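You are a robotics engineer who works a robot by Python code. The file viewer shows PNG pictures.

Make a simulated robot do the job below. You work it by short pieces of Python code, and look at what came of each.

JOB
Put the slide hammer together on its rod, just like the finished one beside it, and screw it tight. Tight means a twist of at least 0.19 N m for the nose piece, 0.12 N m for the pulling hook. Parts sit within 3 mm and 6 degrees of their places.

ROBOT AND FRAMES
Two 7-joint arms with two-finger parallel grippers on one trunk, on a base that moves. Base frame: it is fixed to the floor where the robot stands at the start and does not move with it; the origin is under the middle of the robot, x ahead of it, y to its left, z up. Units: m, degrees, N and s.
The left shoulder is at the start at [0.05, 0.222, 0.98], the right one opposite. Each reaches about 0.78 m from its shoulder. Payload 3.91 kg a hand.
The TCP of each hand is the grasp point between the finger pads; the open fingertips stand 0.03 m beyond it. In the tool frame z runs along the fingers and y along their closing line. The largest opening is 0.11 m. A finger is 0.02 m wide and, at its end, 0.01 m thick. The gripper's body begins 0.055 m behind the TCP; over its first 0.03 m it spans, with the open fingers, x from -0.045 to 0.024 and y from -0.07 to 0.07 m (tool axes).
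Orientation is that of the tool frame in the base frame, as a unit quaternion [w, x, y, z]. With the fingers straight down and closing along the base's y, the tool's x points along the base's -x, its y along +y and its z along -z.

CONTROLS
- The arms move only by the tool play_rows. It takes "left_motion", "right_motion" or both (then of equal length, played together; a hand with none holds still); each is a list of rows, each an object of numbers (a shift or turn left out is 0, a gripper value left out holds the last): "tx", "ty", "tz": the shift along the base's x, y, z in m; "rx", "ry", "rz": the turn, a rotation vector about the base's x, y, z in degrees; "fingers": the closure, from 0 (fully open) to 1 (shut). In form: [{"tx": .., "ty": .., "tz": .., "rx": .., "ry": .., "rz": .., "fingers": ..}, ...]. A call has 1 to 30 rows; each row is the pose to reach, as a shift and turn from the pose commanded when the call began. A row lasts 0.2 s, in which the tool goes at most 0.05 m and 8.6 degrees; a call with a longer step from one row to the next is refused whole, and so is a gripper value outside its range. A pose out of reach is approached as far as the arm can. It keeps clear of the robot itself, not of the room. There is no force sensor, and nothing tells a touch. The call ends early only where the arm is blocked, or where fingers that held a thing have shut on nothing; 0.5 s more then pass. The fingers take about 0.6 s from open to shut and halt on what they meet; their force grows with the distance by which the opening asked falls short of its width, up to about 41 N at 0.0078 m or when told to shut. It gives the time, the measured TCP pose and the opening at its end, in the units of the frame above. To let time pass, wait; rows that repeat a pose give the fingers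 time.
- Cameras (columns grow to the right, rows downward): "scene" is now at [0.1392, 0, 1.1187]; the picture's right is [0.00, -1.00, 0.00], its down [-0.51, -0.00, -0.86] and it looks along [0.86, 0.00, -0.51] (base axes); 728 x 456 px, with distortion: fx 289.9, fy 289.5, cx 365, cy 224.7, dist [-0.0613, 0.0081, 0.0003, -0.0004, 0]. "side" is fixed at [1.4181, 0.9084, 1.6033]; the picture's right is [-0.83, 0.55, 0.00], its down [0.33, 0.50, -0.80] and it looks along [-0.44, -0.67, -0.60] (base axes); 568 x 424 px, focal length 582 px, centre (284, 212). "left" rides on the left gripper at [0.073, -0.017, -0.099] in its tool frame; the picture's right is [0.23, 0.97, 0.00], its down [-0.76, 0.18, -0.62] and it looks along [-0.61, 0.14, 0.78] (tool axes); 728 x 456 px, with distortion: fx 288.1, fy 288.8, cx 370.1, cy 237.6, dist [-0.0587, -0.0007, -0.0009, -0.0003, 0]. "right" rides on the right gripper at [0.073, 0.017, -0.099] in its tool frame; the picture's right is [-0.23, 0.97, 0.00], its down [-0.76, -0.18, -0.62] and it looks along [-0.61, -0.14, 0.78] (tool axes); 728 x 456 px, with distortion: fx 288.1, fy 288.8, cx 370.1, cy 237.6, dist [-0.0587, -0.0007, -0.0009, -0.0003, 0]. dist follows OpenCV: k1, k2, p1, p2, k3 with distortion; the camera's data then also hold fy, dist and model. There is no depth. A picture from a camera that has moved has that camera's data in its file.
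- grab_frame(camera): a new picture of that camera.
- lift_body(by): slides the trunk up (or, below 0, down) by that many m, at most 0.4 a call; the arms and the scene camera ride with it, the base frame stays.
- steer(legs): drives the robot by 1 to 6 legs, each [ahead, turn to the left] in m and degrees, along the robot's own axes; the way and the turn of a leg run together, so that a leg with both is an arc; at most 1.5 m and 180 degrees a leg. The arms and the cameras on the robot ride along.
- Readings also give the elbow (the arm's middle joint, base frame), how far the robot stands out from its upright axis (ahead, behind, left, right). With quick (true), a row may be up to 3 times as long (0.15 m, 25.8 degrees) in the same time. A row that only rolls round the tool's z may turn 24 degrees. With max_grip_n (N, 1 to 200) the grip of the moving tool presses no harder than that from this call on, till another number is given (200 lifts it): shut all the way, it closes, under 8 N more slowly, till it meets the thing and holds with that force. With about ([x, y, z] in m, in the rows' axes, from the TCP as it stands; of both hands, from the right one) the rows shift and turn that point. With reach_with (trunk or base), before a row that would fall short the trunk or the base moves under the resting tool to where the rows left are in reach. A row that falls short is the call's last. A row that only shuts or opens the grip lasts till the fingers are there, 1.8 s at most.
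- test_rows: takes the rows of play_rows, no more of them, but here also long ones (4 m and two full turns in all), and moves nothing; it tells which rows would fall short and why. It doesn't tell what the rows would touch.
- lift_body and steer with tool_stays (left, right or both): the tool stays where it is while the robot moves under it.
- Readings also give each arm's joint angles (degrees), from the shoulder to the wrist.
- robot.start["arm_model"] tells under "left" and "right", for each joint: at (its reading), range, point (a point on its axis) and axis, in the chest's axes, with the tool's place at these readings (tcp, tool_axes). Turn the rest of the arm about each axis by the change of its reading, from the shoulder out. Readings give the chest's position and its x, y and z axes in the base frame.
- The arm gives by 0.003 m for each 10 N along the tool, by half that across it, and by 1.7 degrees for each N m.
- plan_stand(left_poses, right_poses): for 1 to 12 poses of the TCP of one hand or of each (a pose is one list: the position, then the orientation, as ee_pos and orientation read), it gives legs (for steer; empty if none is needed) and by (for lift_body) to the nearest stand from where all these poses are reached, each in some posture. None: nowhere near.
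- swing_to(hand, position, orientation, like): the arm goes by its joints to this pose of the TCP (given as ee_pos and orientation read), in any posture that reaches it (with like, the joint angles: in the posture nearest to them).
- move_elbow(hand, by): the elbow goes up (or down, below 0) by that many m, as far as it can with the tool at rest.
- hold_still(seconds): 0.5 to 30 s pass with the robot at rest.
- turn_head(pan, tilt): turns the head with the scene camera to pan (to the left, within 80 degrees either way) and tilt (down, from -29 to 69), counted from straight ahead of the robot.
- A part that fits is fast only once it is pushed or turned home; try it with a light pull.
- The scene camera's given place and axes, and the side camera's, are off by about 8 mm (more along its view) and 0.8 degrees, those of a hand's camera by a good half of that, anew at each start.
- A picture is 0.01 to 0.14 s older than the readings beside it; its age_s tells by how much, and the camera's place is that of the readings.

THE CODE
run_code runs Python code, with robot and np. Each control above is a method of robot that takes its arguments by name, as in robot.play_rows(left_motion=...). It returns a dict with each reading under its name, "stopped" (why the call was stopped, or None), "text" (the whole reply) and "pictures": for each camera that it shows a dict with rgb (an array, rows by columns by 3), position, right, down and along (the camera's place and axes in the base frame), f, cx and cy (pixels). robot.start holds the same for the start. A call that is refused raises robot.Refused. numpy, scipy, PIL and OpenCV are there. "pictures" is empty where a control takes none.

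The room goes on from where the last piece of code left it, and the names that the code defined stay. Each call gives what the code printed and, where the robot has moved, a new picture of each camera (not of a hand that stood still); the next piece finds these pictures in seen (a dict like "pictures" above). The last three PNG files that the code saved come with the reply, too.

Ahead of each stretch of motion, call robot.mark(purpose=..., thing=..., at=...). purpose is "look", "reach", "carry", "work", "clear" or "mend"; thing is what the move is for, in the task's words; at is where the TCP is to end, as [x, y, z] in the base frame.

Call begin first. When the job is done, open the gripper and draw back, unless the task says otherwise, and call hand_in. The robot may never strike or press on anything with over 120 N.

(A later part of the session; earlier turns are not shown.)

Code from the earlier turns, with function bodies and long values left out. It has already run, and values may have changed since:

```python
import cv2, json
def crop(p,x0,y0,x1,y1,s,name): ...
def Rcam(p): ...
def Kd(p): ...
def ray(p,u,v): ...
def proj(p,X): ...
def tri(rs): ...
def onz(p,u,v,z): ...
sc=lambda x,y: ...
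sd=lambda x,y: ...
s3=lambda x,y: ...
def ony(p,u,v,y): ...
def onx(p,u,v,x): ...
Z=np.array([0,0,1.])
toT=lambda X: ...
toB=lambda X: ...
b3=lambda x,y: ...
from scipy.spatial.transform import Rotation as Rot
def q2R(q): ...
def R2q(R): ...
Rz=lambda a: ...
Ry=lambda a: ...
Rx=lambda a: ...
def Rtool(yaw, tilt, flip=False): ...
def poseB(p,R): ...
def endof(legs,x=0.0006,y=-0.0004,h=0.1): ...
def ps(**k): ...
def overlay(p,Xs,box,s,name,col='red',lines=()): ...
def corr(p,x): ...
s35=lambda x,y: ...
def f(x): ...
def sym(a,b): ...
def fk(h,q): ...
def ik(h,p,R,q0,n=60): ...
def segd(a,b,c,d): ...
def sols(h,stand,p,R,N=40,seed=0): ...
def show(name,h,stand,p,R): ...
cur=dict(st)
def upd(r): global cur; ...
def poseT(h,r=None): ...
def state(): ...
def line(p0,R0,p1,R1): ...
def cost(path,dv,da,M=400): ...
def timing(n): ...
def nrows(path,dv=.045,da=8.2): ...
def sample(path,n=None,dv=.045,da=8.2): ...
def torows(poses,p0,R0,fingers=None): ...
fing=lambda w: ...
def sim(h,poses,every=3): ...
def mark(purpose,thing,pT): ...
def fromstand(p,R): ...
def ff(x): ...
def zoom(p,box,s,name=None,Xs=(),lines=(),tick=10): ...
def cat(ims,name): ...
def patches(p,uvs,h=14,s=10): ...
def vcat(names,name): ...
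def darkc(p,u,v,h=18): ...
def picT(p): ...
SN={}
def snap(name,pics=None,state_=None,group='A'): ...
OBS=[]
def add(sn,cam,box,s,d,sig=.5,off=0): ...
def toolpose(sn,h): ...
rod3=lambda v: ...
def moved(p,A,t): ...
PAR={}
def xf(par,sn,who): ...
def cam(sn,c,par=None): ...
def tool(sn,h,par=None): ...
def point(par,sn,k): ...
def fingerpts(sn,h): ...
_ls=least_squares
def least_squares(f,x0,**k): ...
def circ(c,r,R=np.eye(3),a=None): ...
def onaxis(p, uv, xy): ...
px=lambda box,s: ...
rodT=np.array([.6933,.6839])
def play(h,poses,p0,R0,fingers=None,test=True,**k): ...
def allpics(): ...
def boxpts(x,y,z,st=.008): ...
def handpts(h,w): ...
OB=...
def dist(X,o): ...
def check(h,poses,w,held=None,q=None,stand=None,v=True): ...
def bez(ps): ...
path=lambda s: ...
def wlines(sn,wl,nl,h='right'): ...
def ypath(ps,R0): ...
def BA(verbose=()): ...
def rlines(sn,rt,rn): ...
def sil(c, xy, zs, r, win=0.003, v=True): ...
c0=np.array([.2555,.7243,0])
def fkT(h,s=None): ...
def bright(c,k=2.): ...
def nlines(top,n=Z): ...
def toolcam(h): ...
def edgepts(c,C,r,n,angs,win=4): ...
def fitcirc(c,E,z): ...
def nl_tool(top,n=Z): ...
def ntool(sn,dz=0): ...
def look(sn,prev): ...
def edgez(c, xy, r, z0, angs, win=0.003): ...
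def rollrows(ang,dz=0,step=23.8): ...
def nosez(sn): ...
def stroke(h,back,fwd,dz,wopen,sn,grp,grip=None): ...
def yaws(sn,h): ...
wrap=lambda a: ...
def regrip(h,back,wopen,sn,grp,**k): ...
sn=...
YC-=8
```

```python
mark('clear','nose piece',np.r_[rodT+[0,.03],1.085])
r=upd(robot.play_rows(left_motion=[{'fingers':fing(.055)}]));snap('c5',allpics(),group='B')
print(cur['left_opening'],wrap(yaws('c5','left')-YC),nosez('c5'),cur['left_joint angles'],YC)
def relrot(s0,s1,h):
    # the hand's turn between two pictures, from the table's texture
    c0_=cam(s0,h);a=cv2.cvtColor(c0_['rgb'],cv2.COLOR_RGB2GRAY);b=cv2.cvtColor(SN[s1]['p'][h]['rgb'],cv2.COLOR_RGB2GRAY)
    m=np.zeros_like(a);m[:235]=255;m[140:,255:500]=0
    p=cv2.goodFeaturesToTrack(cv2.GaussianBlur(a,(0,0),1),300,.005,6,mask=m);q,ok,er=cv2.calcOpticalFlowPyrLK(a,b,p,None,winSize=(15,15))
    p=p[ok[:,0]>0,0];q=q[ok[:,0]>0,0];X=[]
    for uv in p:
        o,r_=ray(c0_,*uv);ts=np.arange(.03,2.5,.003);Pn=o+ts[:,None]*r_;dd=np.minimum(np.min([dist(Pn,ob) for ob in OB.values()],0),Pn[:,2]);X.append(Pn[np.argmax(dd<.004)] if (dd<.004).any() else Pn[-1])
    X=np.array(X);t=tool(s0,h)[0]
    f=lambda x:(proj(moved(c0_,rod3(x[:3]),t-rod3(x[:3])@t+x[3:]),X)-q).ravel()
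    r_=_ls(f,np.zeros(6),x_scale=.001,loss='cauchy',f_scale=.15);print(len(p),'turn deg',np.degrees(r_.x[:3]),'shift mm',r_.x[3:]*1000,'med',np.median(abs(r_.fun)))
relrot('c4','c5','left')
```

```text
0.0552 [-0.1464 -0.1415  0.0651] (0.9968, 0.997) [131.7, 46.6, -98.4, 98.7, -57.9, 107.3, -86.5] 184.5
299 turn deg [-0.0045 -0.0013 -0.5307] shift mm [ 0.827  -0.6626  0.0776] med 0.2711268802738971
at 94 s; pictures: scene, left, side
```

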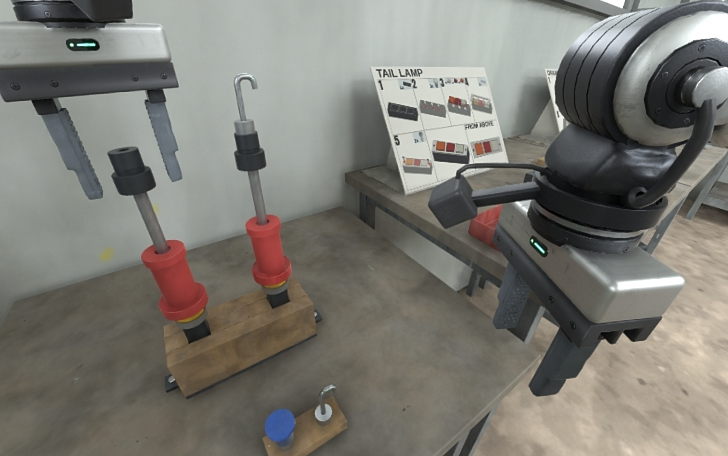

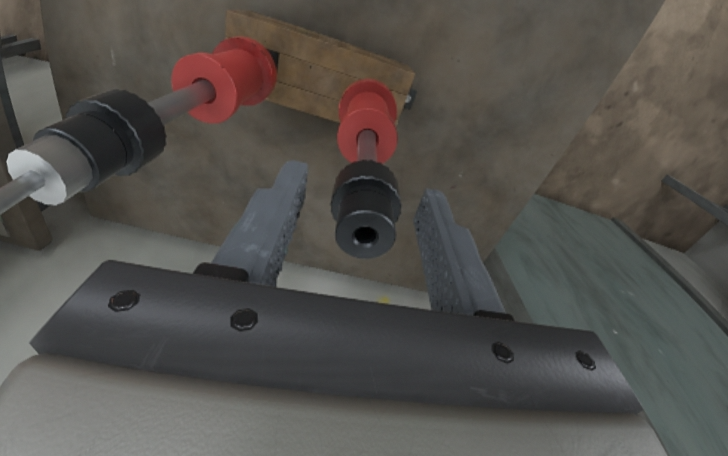

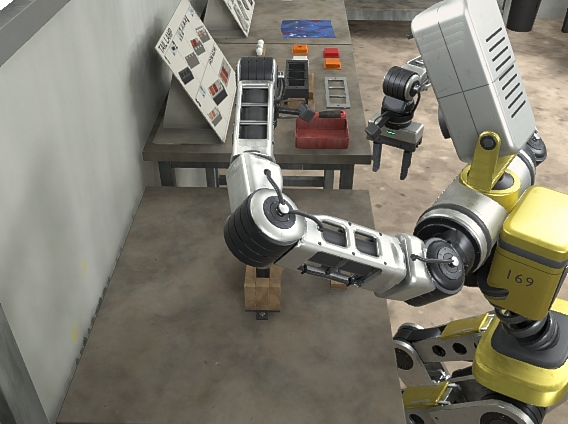

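```python
OB['n1']=('c',rodT,.016,.997,1.016);OB['n2']=('c',rodT,.012,1.0,1.036)
p0,R0=tool('c5','left')
PL=sample(ypath([np.r_[p0,184.5,0],np.r_[p0+[-.075,-.003,.015],184.5,0],[.61,.79,1.0,184.5,0]],R0),dv=.04)
q=check('left',PL,.055)
pr,Rr_=tool('c5','right')
for a in(10,20,29):
    stn=(c0[0],c0[1],-34+a,.98)
    check('left',[(c0+Rz(a)@(PL[-1][0]-c0),Rz(a)@PL[-1][1])],.06,q=q,stand=stn);check('right',[(c0+Rz(a)@(pr-c0),Rz(a)@Rr_)],.055,stand=stn)
mark('clear','nose piece',PL[-1][0])
r=play('left',PL,p0,R0);state()
hc=PAR[('L','hcol')]
if r and not r['stopped']:
    mark('reach','pulling hook',np.r_[hc[:2],.77])
    r=upd(robot.steer(legs=[[0,29.5]]));state()
snap('d0',allpics(),group='D')
```

```text
6 rows; ik err 0.0 q end [140.  68. -95. 127. -48. 110. -75.] min [133.  47. -98. 102. -56. 107. -83.] max [140.  68. -95. 127. -48. 110. -74.] elbow [0.64 1.05 1.08]
{('rod', 'hand'): (0.02, 0), ('n1', 'hand'): (0.01, 0), ('n2', 'hand'): (0.014, 0)}
1 rows; ik err 0.0 q end [140.  68. -95. 127. -49. 110. -75.] min [140.  68. -95. 127. -49. 110. -75.] max [140.  68. -95. 127. -49. 110. -75.] elbow [0.58 1.12 1.08]
{}
1 rows; ik err 0.0 q end [119.  48. -93. 131. -63.  92. -11.] min [119.  48. -93. 131. -63.  92. -11.] max [119.  48. -93. 131. -63.  92. -11.] elbow [0.3  0.24 1.08]
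{}
1 rows; ik err 0.0 q end [140.  68. -95. 127. -49. 110. -75.] min [140.  68. -95. 127. -49. 110. -75.] max [140.  68. -95. 127. -49. 110. -75.] elbow [0.51 1.17 1.08]
{}
1 rows; ik err 0.0 q end [119.  48. -93. 131. -63.  92. -11.] min [119.  48. -93. 131. -63.  92. -11.] max [119.  48. -93. 131. -63.  92. -11.] elbow [0.38 0.25 1.08]
{}
1 rows; ik err 0.0 q end [140.  68. -95. 127. -49. 110. -75.] min [140.  68. -95. 127. -49. 110. -75.] max [140.  68. -95. 127. -49. 110. -75.] elbow [0.43 1.2  1.08]
{}
1 rows; ik err 0.0 q end [119.  48. -93. 131. -63.  92. -11.] min [119.  48. -93. 131. -63.  92. -11.] max [119.  48. -93. 131. -63.  92. -11.] elbow [0.46 0.28 1.08]
{}
left T [0.6086 0.7882 1.0015] z [ 0.0077 -0.0036 -1.    ] x [-0.9972 -0.0741 -0.0074] open 0.0552 
   q [141.2, 67.5, -95.7, 127.0, -48.0, 109.9, -75.2] elbow [0.6402 1.0531 1.081 ]
right T [0.4145 0.441  0.9097] z [-0.0026 -0.0058 -1.    ] x [ 0.494   0.8694 -0.0063] open 0.0552 
   q [119.2, 47.4, -92.8, 130.8, -62.9, 91.6, -11.4] elbow [0.215  0.236  1.0837]
base [0.2561 0.7251] -33.99999999999999 chest [0.2553 0.7243 0.9778] t 95.8
left T [0.5327 0.9531 1.0013] z [ 0.0056 -0.001  -1.    ] x [-0.8317 -0.5552 -0.004 ] open 0.0552 
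   q [141.1, 67.4, -95.7, 126.9, -48.1, 109.9, -75.2] elbow [0.4319 1.2014 1.0818]
right T [0.5327 0.5551 0.9086] z [-0.0001 -0.0045 -1.    ] x [ 0.0023  1.     -0.0045] open 0.0552 
   q [119.2, 47.4, -92.8, 130.8, -62.9, 91.6, -11.3] elbow [0.457  0.2793 1.0842]
base [0.2542 0.7213] -5.0 chest [0.2554 0.7241 0.9778] t 97.7
at 98 s; pictures: scene, right, left, side
```

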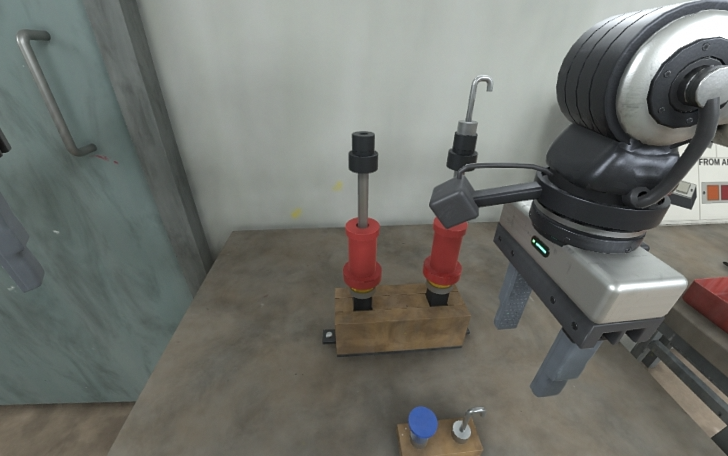

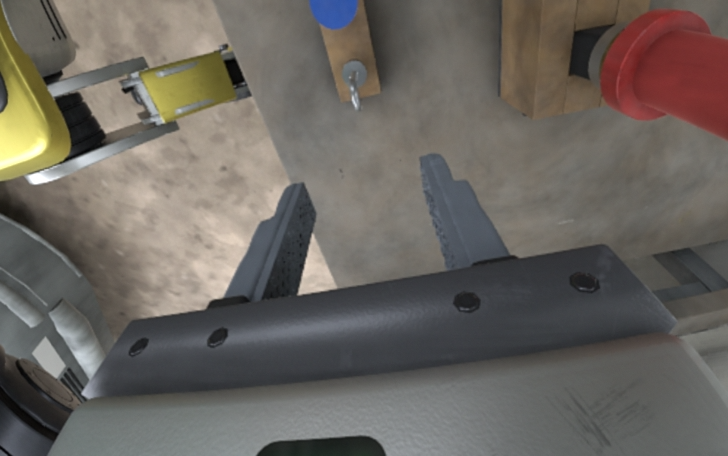

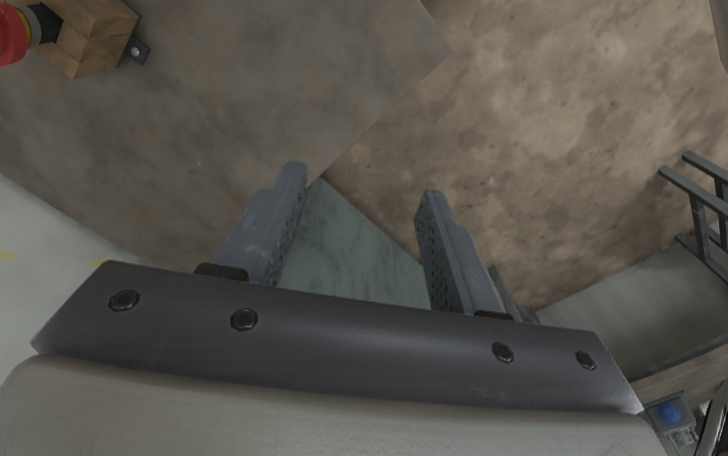

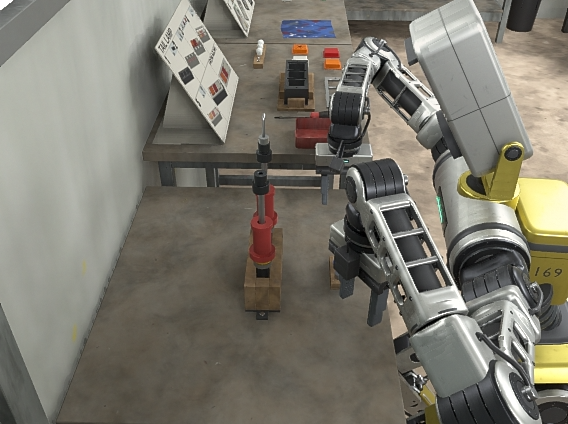

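```python
LM=[PAR[k] for k in PAR if k[0]=='L']
zoom(bright(cam('d0','right'),1.3),(300,0,560,130),5,'a.png',Xs=LM)
zoom(bright(cam('d0','scene'),1.3),(315,276,505,456),6,'b.png',Xs=LM)
cat([zoom(bright(cam('d0','scene'),1.3),(335,65,505,185),5,Xs=LM),zoom(bright(cam('d0','side'),1.5),(240,105,290,205),7,Xs=LM)],'c.png')
```

```text
at 98 s; pictures: a.png, b.png, c.png
```

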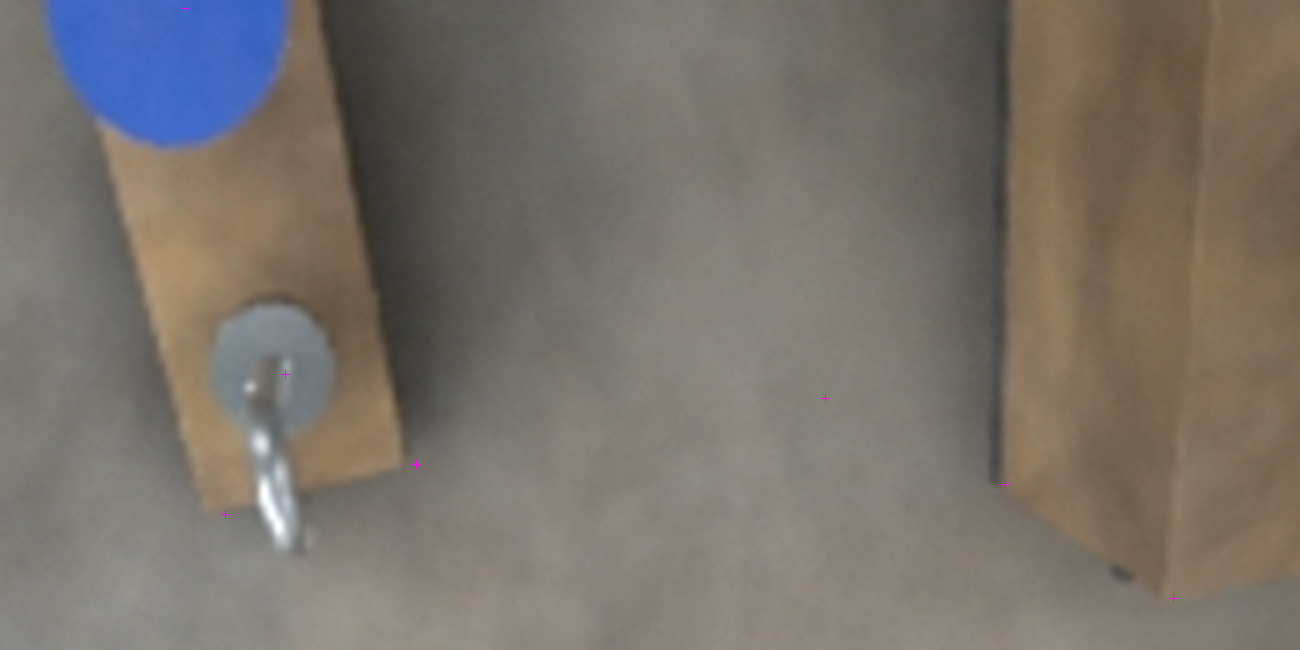

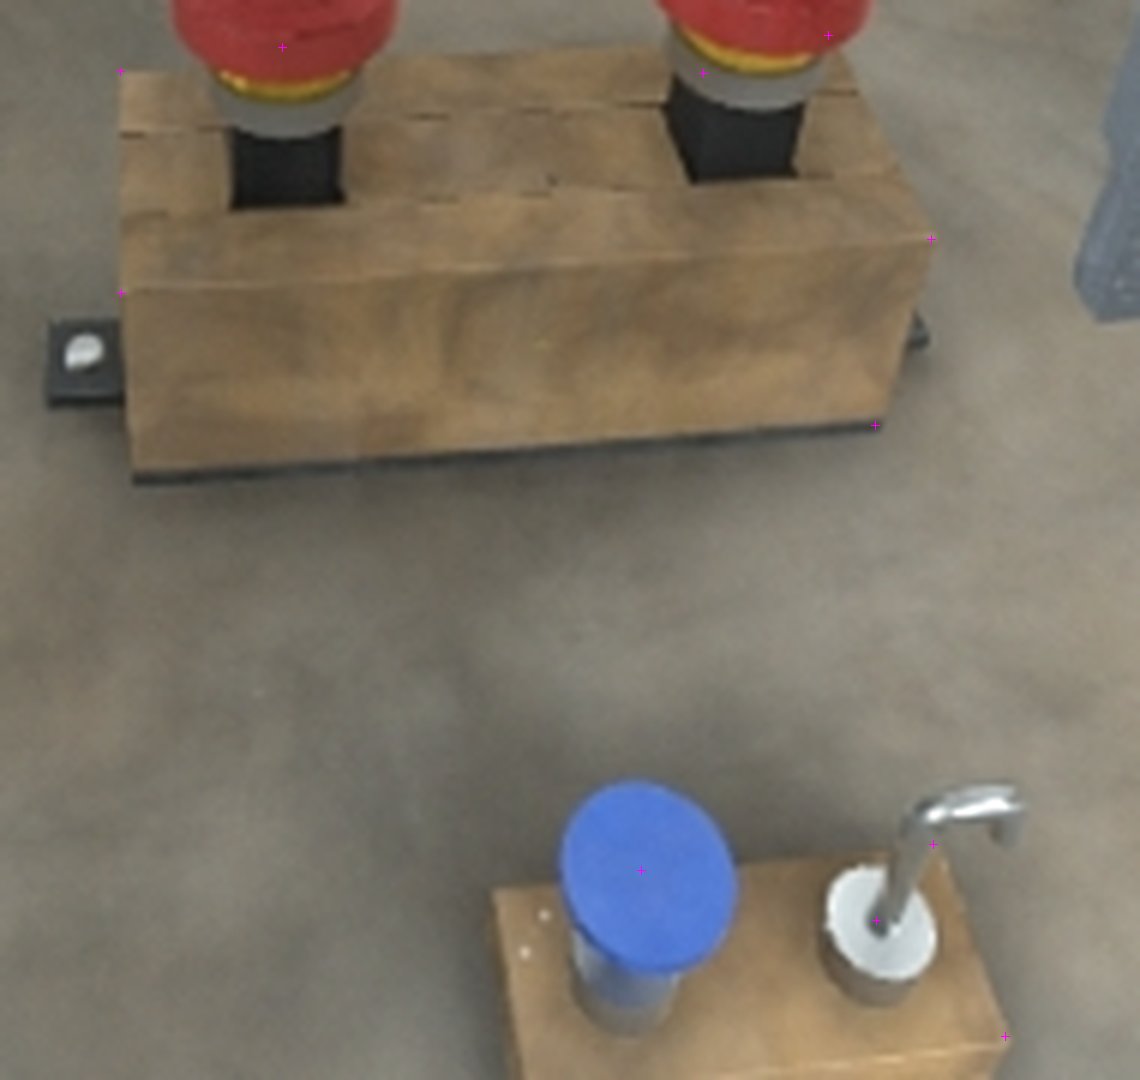

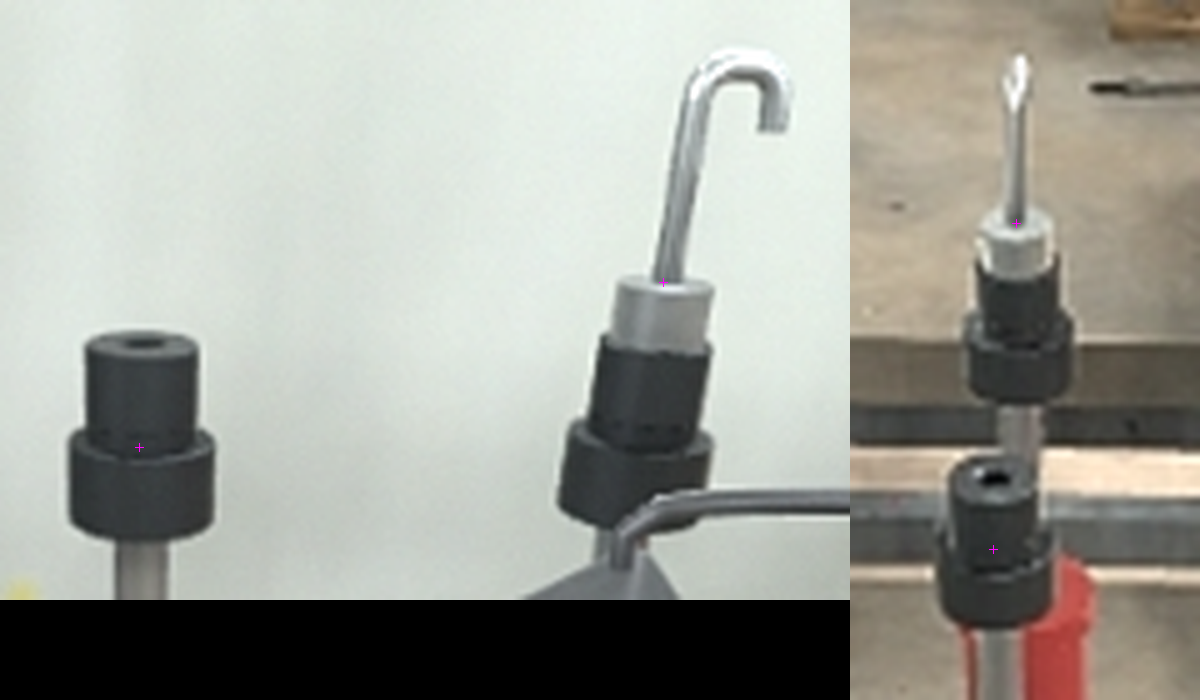

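```python
add('d0','right',(300,0),5,dict(hcol=(273,371),sBR=(404,464),sFR=(208,515),FR=(1166,599),pFR=(996,484)))
add('d0','scene',(315,276),6,dict(BL=(122,72),FL=(124,291),FR=(935,239),pFR=(881,427),blue=(648,874),hcol=(880,922),sFR=(1009,1041)))
add('d0','scene',(335,65),5,dict(mcol=(665,284),ntop=(142,343)))
add('d0','side',(240,105),7,dict(ntop=(992,478)),off=850)
BA(['g','hcol','ntop','sBR','mcol']);LM=[PAR[k] for k in PAR if k[0]=='L']
hc=PAR[('L','hcol')];p0,R0=tool('d0','right');print(p0,R0[:,2],fkT('right')[1][:,2])
R1=Rot.from_rotvec(.8*np.cross(R0[:,2],-Z)).as_matrix()@R0;p1=np.r_[hc[:2],.7700]
B=bez([p0,np.r_[hc[:2],.86],np.r_[hc[:2],.81],p1]);Ln=line(p0,R0,p1,R1)
poses=sample(lambda s:(B(s),Ln(min(1,2*s))[1]),dv=.032)
OB['tips']=('b',[.515,.563,.72],[.552,.655,.7375]);OB['blue']=('c',PAR[('L','blue')][:2],.016,.73,.78)
check('right',poses,.036)
mark('reach','pulling hook',p1)
r=play('right',poses,p0,R0,fing(.036));snap('d1',allpics(),group='D');print(p1,tool('d1','right'),fkT('right')[0],cur['right_joint angles'])
tr=toolcam('right');tr['rgb']=SN['d1']['p']['right']['rgb']
def hl_tool(top): return [circ(np.array(top)+z*Z,r_) for z,r_ in((0,.0096),(0,.0027),(.0122,.0096))]
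zoom(bright(tr,1.3),(310,150,430,290),7,'a.png',lines=hl_tool([0,0,.0197]))
zoom(bright(cam('d1','scene'),1.3),(400,356,520,456),7,'b.png',Xs=fingerpts('d1','right'))
```

```text
rms 0.5133575172478118
('g', '0') [ 0.0002  0.     -0.0005] [1.4 1.6 1.9]
('H', ('right', 'held', 'w')) [-0.0039 -0.0001  0.021 ] [0.5 0.2 0.9]
('g', 'B') [-0.0001 -0.0006  0.0009] [0.6 0.8 1.7]
('g', 'D') [ 0.0009 -0.0002  0.0011] [0.6 0.8 2. ]
('L', 'hcol') [0.5316 0.5862 0.7504] [0.5 0.5 0.6]
('L', 'mcol') [0.6919 0.574  1.0466] [0.8 0.6 0.7]
('L', 'ntop') [0.693  0.684  1.0344] [1.2 0.7 0.8]
('L', 'sBR') [0.5491 0.5653 0.7371] [0.5 0.5 0.6]
[0.5336 0.5556 0.9095] [-0.0005 -0.0059 -1.    ] [ 0.0003 -0.0047 -1.    ]
6 rows; ik err 0.0 q end [ 103.   39. -108.  135.  -89.   76.   -0.] min [ 103.   39. -108.  132.  -89.   76.   -9.] max [118.  45. -94. 135. -65.  89.  -0.] elbow [0.51 0.31 1.03]
{('table', 'hand'): (0.019, 5), ('tips', 'hand'): (0.002, 5), ('blue', 'hand'): (0.026, 5)}
[0.5316 0.5862 0.77  ] (array([0.5311, 0.5871, 0.7709]), array([[ 0.0069,  1.    , -0.0004],
       [ 1.    , -0.0069, -0.0007],
       [-0.0007, -0.0004, -1.    ]])) [0.5288 0.5825 0.7726] [103.2, 39.2, -107.4, 135.3, -89.0, 76.4, 0.0]
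at 99 s; pictures: scene, right, side, a.png, b.png
```

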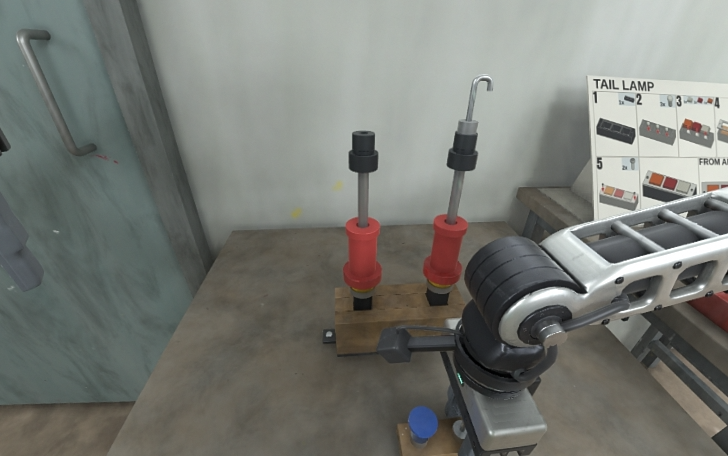

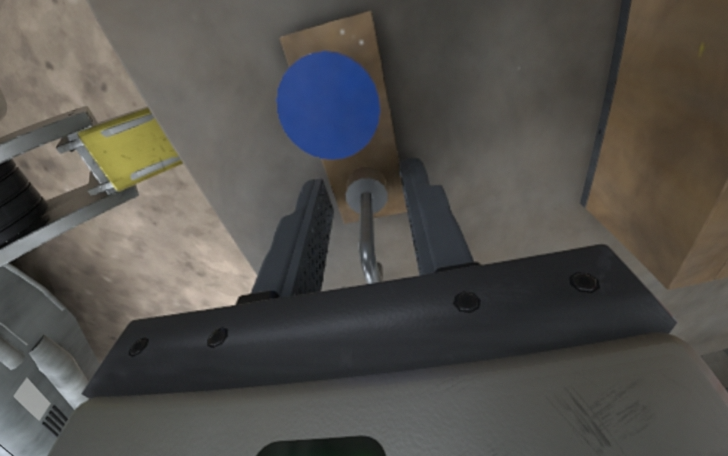

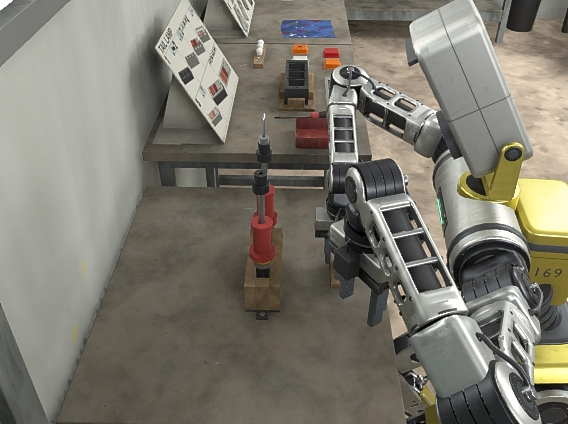

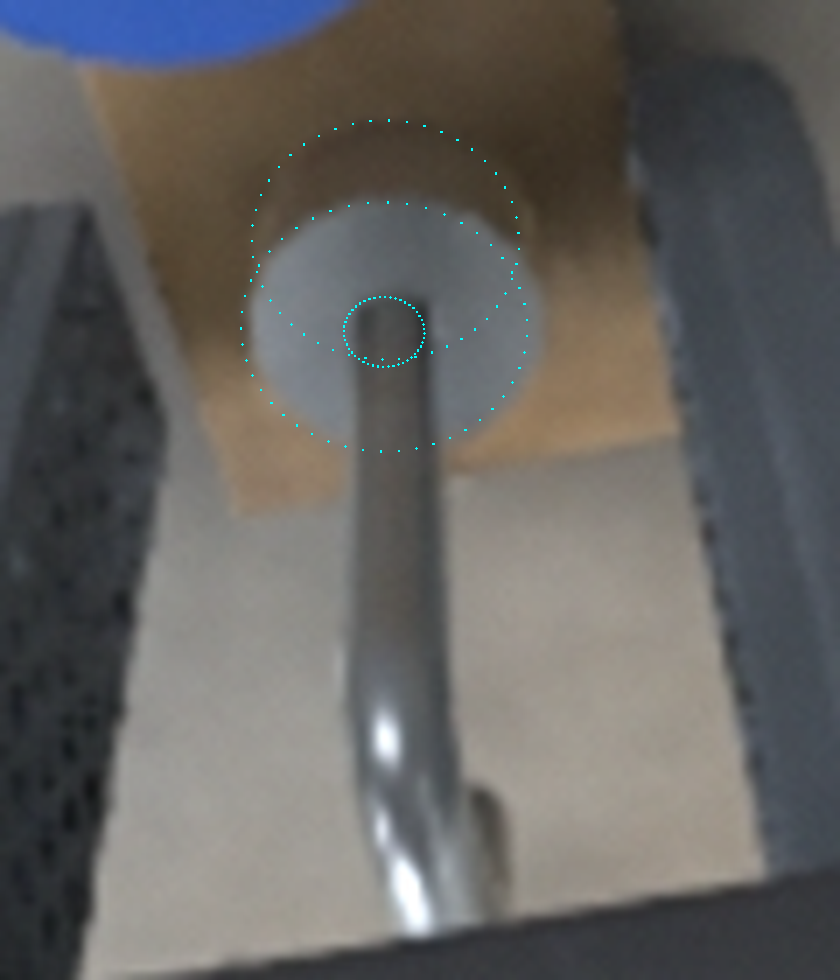

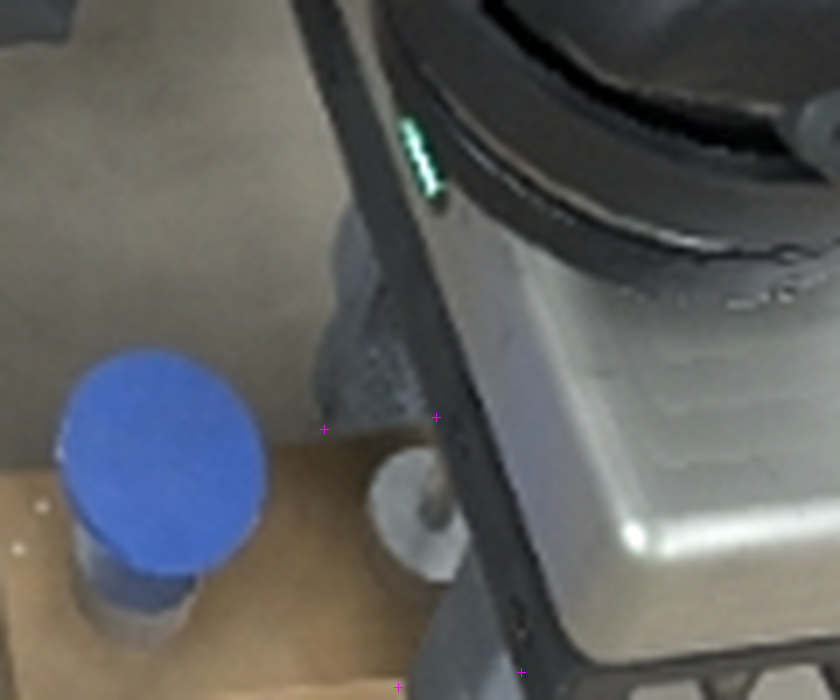

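```python
c=cam('d1','right');bl=PAR[('L','blue')]
E=edgepts(c,bl,.0165,Z,np.arange(0,360,10),6);f_=fitcirc(c,E,bl[2]);print(f_,bl)
OBS.append(('d1','right','blue',proj(c,np.r_[f_[:2],bl[2]])[0],.5))
add('d1','right',(310,150),7,dict(hcol=(397,324),sFR=(238,517),sBR=(681,434)))
add('d1','right',(310,150),7,{('right','cor',-1,1):(88,201),('right','cor',-1,-1):(172,425)},1.)
add('d1','scene',(400,356),7,{('right','cor',1,1):(330,431),'blue':(162,460),'hcol':(431,513)},.6)
BA(['hcol','blue'])
p0,R0=tool('d1','right');hc=PAR[('L','hcol')];hl=R0.T@(hc-p0);print(p0,hl,R0[:,2])
g=px((310,150),7)
for z in(.018,.020,.022):print(z,fitcirc(tr,[g(*v) for v in((251,325),(543,320),(397,194),(295,230),(500,230),(300,415),(490,410))],z))
```

```text
[0.5321 0.6345 0.0152] [0.532  0.6343 0.7795]
rms 0.5422767883416676
('H', ('right', 'held', 'w')) [-0.0039 -0.0001  0.0212] [0.5 0.2 0.9]
('L', 'blue') [0.5321 0.6343 0.7795] [0.5 0.4 0.6]
('L', 'hcol') [0.5318 0.5866 0.7503] [0.5 0.5 0.6]
[0.5311 0.5868 0.7708] [-0.0002  0.0007  0.0204] [-0.0002 -0.0006 -1.    ]
0.018 [0.0013 0.0012 0.0096]
0.02 [0.0002 0.0009 0.0097]
0.022 [-0.001   0.0006  0.0099]
at 99 s; pictures: none, as the robot has not moved
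```

```python
nt=PAR[('L','ntop')];pa=p0+.0008*R0[:,1]
p1=np.r_[nt[:2],1.092]
Bp=bez([pa,pa+[0,0,.06],[.55,.61,.95],[.61,.67,1.10],p1]);Ln=line(p0,R0,p1,Rtool(214,0,True))
path=lambda s:(Bp(s),Ln(np.clip((s-.1)/.9,0,1))[1])
poses=[(pa+[0,0,.008],R0)]+sample(path,dv=.04)
held=np.vstack([circ([0,0,.05],.004),circ([0,0,.0326],.0096)])
q=check('right',poses,.02,held)
check('right',[(np.r_[nt[:2],1.067],Rtool(214-a,0,True)) for a in range(0,331,10)],.055,q=q)
print(np.array([p for p,R in poses[:4]]))
r=play('right',[(pa,R0),(pa,R0)],p0,R0,[fing(.03),1],max_grip_n=25);print(cur['right_opening']);snap('d2',allpics(),group='D')
if .016<cur['right_opening']<.021:
    mark('carry','pulling hook',np.r_[nt[:2],1.075])
    r=play('right',poses,pa,R0);state();snap('d3',allpics(),group='D')
```

```text
19 rows; ik err 0.0001 q end [ 125.    2.  -85.   53.  -63.  115. -160.] min [ 104.    2. -106.   53.  -87.   77. -160.] max [125.  39. -75. 135. -57. 115.  -0.] elbow [0.53 0.49 1.15]
{('rod', 'held'): (0.03, 18), ('table', 'hand'): (0.028, 0), ('table', 'held'): (0.008, 0), ('tips', 'hand'): (0.011, 0), ('tips', 'held'): (-0.009, 0), ('n1', 'held'): (0.026, 18), ('n2', 'hand'): (0.026, 18), ('n2', 'held'): (0.006, 18), ('blue', 'hand'): (0.022, 1), ('blue', 'held'): (0.021, 2)}
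34 rows; ik err 0.0002 q end [ 151.   -7. -141.   60.  -13.   92.  148.] min [ 123.   -7. -141.   60.  -64.   92. -157.] max [151.   5. -85.  60. -13. 112. 148.] elbow [0.45 0.53 1.23]
{('rod', 'hand'): (0.033, 33), ('n1', 'hand'): (0.024, 33), ('n2', 'hand'): (0.015, 0)}
[[0.5319 0.5868 0.7788]
 [0.5322 0.5872 0.792 ]
 [0.5334 0.5887 0.8195]
 [0.535  0.5907 0.84  ]]
0.0186
left T [0.5326 0.9534 1.0012] z [ 0.0056 -0.001  -1.    ] x [-0.8317 -0.5552 -0.004 ] open 0.0552 
   q [141.1, 67.4, -95.7, 127.0, -48.1, 109.9, -75.2] elbow [0.4304 1.2003 1.079 ]
right T [0.6924 0.6844 1.0905] z [ 0.  0. -1.] x [-0.8272 -0.5618  0.    ] open 0.0186 
   q [129.2, 2.6, -92.5, 54.4, -56.5, 111.4, -161.7] elbow [0.5183 0.4855 1.1695]
base [0.2542 0.7214] -5.0 chest [0.2553 0.724  0.9791] t 104.8
at 105 s; pictures: scene, right, side
```

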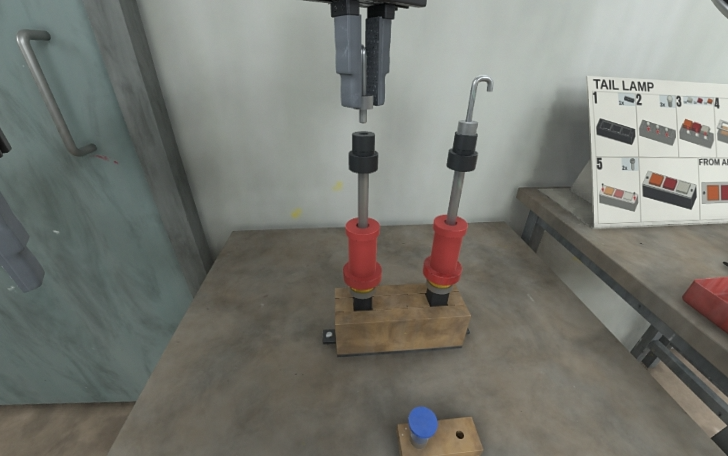

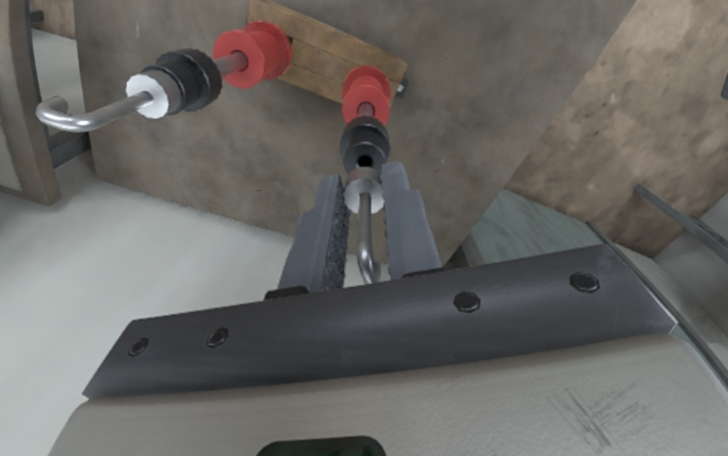

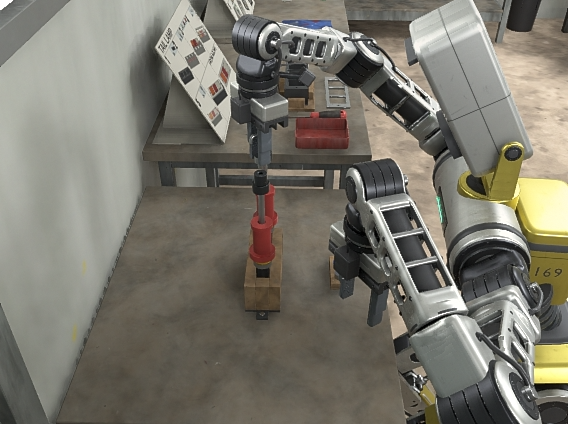

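```python
def htool(sn):
    p,R=tool(sn,'right');return [l@R.T+p for l in hl_tool([0,0,.0204])+[circ([0,0,.046],.0035)]]
cs=cam('d3','scene');cd=cam('d3','side');cr=cam('d3','right');xy=nt[:2]
cat([zoom(bright(cs,1.2),(335,85,395,180),9,Xs=[nt]),zoom(bright(cd,1.5),(235,125,295,200),11,Xs=[nt],lines=htool('d3')[-1:])],'a.png')
cat([zoom(bright(cam('d2','right'),1.3),(325,105,405,245),7,lines=htool('d2')),zoom(bright(cr,1.6),(325,105,405,245),7,Xs=[nt],lines=htool('d3')[:3]+[circ(nt,.01175)])],'b.png')
sil(cs,xy,[(1.02,1.031)],.01175,.002);sil(cs,xy,[(1.0,1.012)],.0157,.002);sil(cs,xy,[(1.047,1.054)],.0036,.002)
sil(cd,xy,[(1.022,1.033)],.01175,.003);sil(cd,xy,[(1.0,1.012)],.0157,.003);sil(cd,xy,[(1.045,1.05)],.0036,.003)
print(tool('d3','right'))
```

```text
lat [0.08 1.  ] [(1.026, 0.18, 11.9)]
lat [0.08 1.  ] [(1.006, 0.18, 15.72)]
lat [0.08 1.  ] [(1.05, 0.68, 3.95)]
lat [1.   0.07] [(1.027, -0.23, 11.42)]
lat [1.   0.07] [(1.006, 0.13, 15.12)]
lat [1.   0.07] [(1.047, 0.58, 3.28)]
(array([0.6927, 0.685 , 1.091 ]), array([[-0.8271, -0.5621,  0.0001],
       [-0.5621,  0.8271, -0.0013],
       [ 0.0006, -0.0011, -1.    ]]))
at 105 s; pictures: a.png, b.png
```

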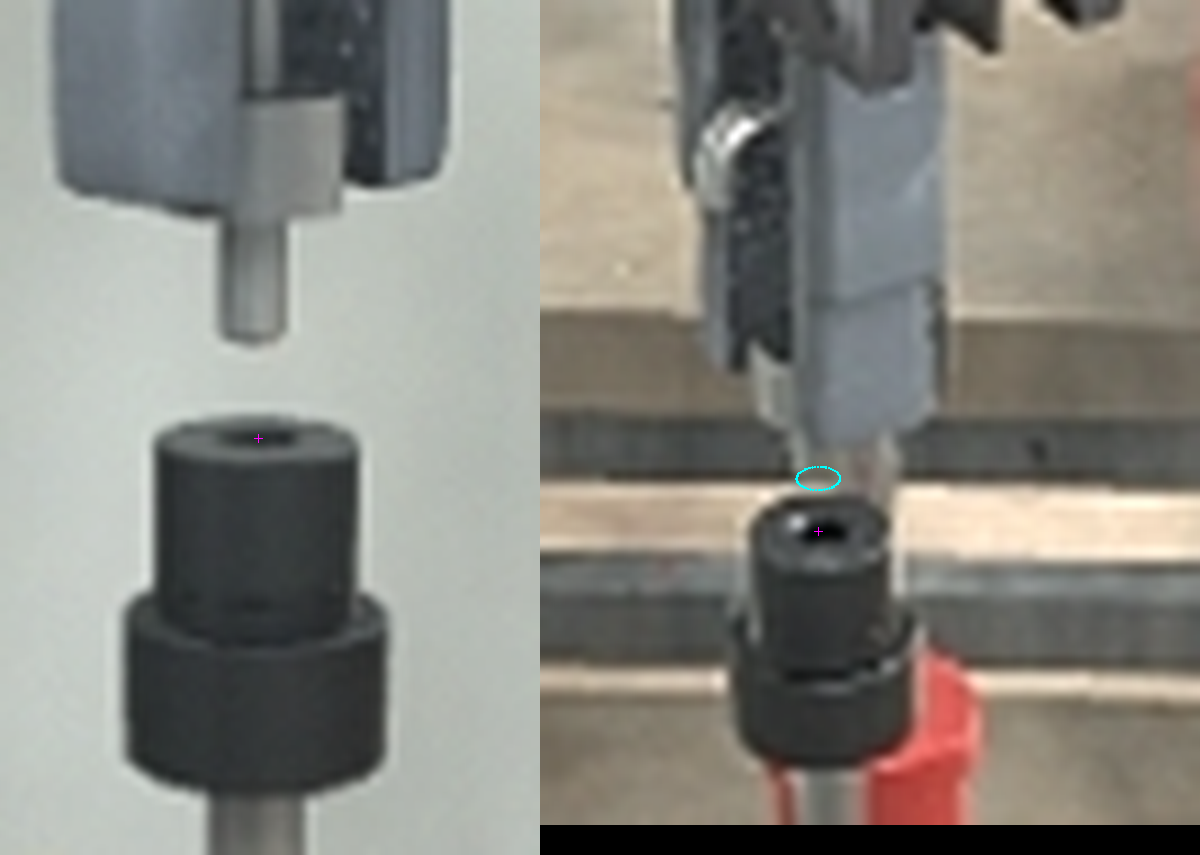

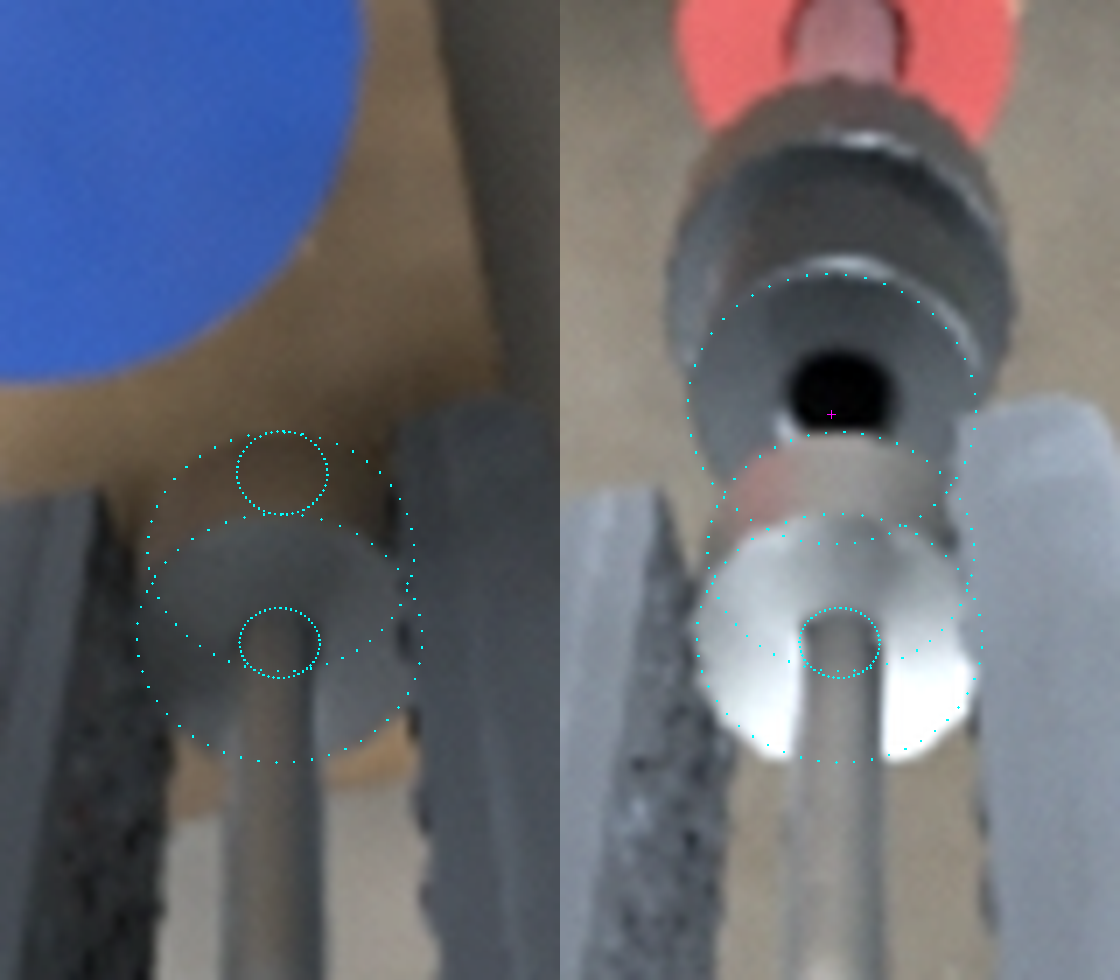

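```python
g=px((335,85),9)
zt=onaxis(cs,g(343,103),xy)[0];zb=onaxis(cs,g(340,208),xy)[0];zs_=onaxis(cs,g(253,342),xy)[0];zn=onaxis(cs,g(257,438),xy)[0];print(zt,zb,zs_,zn)
p0,R0=tool('d3','right')
zl=.0204+(zt-zn);X=onz(tr,*px((325,105),7)(280,398),zl);print(zl,X,R0@X-R0@[0,0,.046])
g=px((325,105),7)
for z in(zl+.0195,):print(fitcirc(tr,[g(x-560,y) for x,y in((667,298),(1018,298),(845,133),(720,180),(970,185))],z))
```

```text
1.0704 1.0596 1.0451 1.0343
0.05650000000000002 [0.0015 0.0001 0.0565] [-0.0013 -0.0007 -0.0105]
[0.0011 0.0001 0.0156]
at 105 s; pictures: none, as the robot has not moved
```

```python
dxy=np.array([-.0008,-.0005,0])
poses=[(p0+dxy+[0,0,-z],R0) for z in(.005,.0095,.013,.0168)]
r=play('right',poses,p0,R0);snap('d4',allpics(),group='D');print(poses[-1][0],tool('d4','right')[0],fkT('right')[0]-fkT('right',SN['d3']['s'])[0],cur['right_joint angles'])
def look2(sn,prev):
    cat([zoom(bright(cam(s,'scene'),1.2),(335,85,395,165),9) for s in(prev,sn)],'a.png')
    cat([zoom(bright(cam(s,'right'),1.5),(315,115,415,295),5,lines=htool(s)[:3]) for s in(prev,sn)],'b.png')
look2('d4','d3')
def colz(sn,z0,angs=range(25,61,5)):return edgez(cam(sn,'scene'),xy,.0095,z0,angs,.003)
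print(colz('d3',1.059),colz('d4',1.043))
```

```text
[0.6919 0.6845 1.0742] [0.6915 0.6825 1.0747] [-0.0002 -0.0015 -0.0171] [127.8, 4.6, -92.7, 59.1, -56.9, 109.0, -159.7]
1.0595 1.0426
at 106 s; pictures: scene, right, side, a.png, b.png
```

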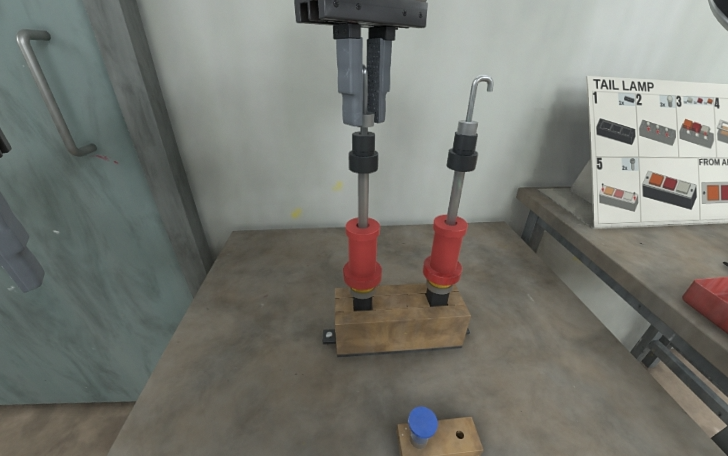

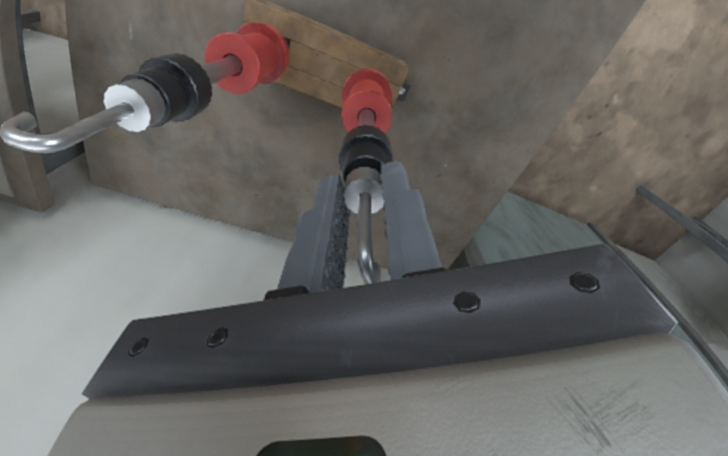

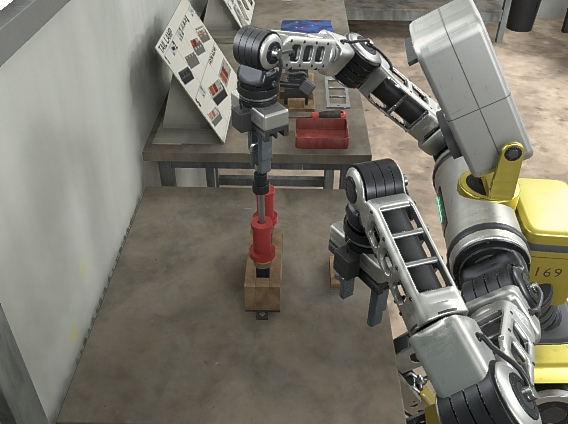

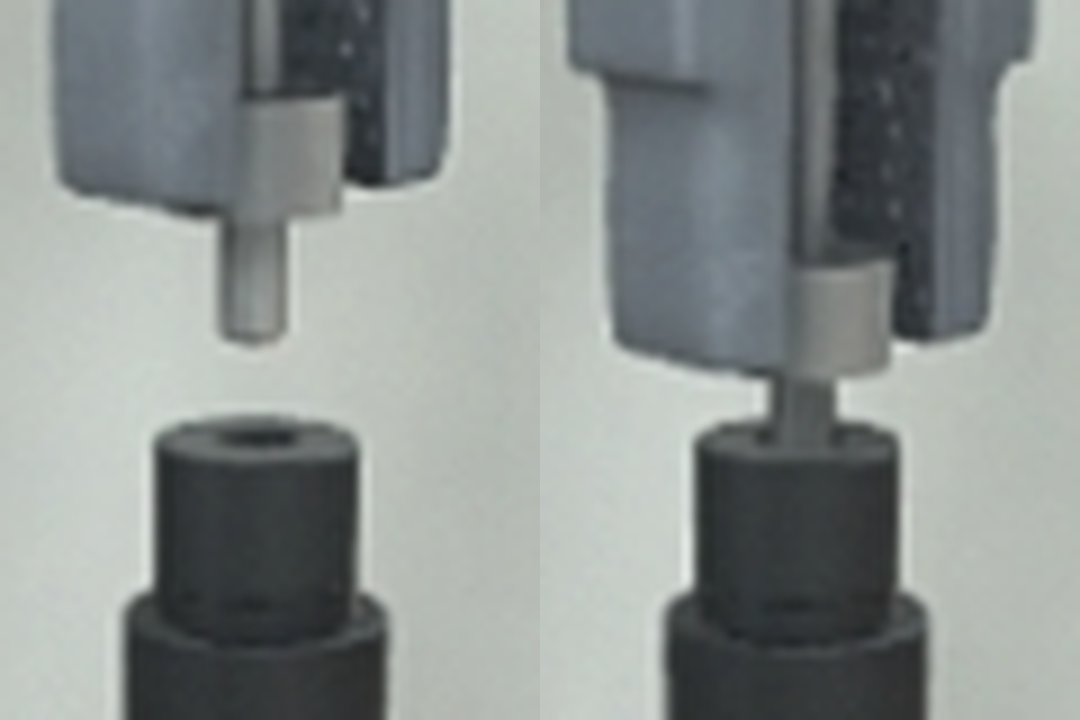

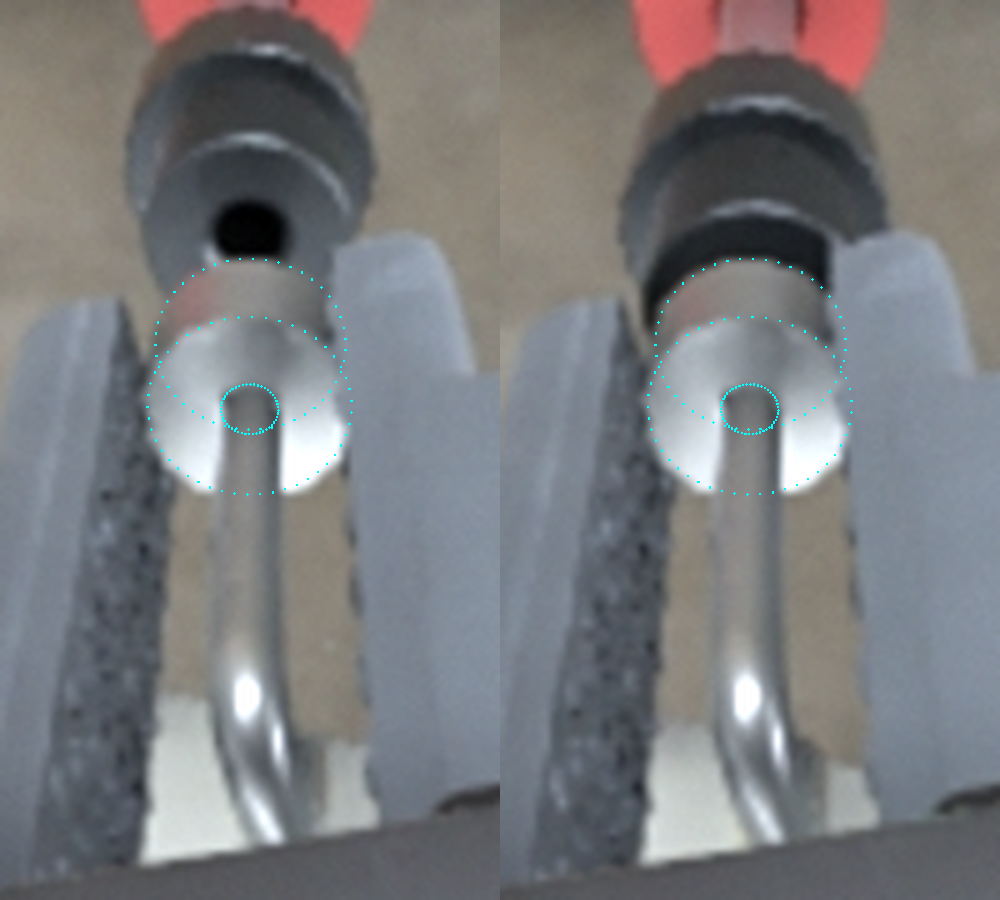

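```python
p0,R0=tool('d4','right')
poses=[(p0+[0,.0004,-z],R0) for z in(.0025,.0048)]
r=play('right',poses,p0,R0);snap('d5',allpics(),group='D');print(poses[-1][0],tool('d5','right')[0],fkT('right')[0]-fkT('right',SN['d3']['s'])[0],cur['right_joint angles'])
look2('d5','d4');print(colz('d5',1.039),edgez(cam('d4','scene'),xy,.0095,1.054,range(15,51,5)),edgez(cam('d5','scene'),xy,.0095,1.050,range(15,51,5)))
```

```text
[0.6915 0.6829 1.0699] [0.692  0.6827 1.0712] [-0.0001 -0.0012 -0.0204] [127.5, 4.9, -92.7, 59.9, -57.0, 108.5, -159.4]
1.0378 1.0545 1.0516
at 107 s; pictures: scene, right, side, a.png, b.png
```

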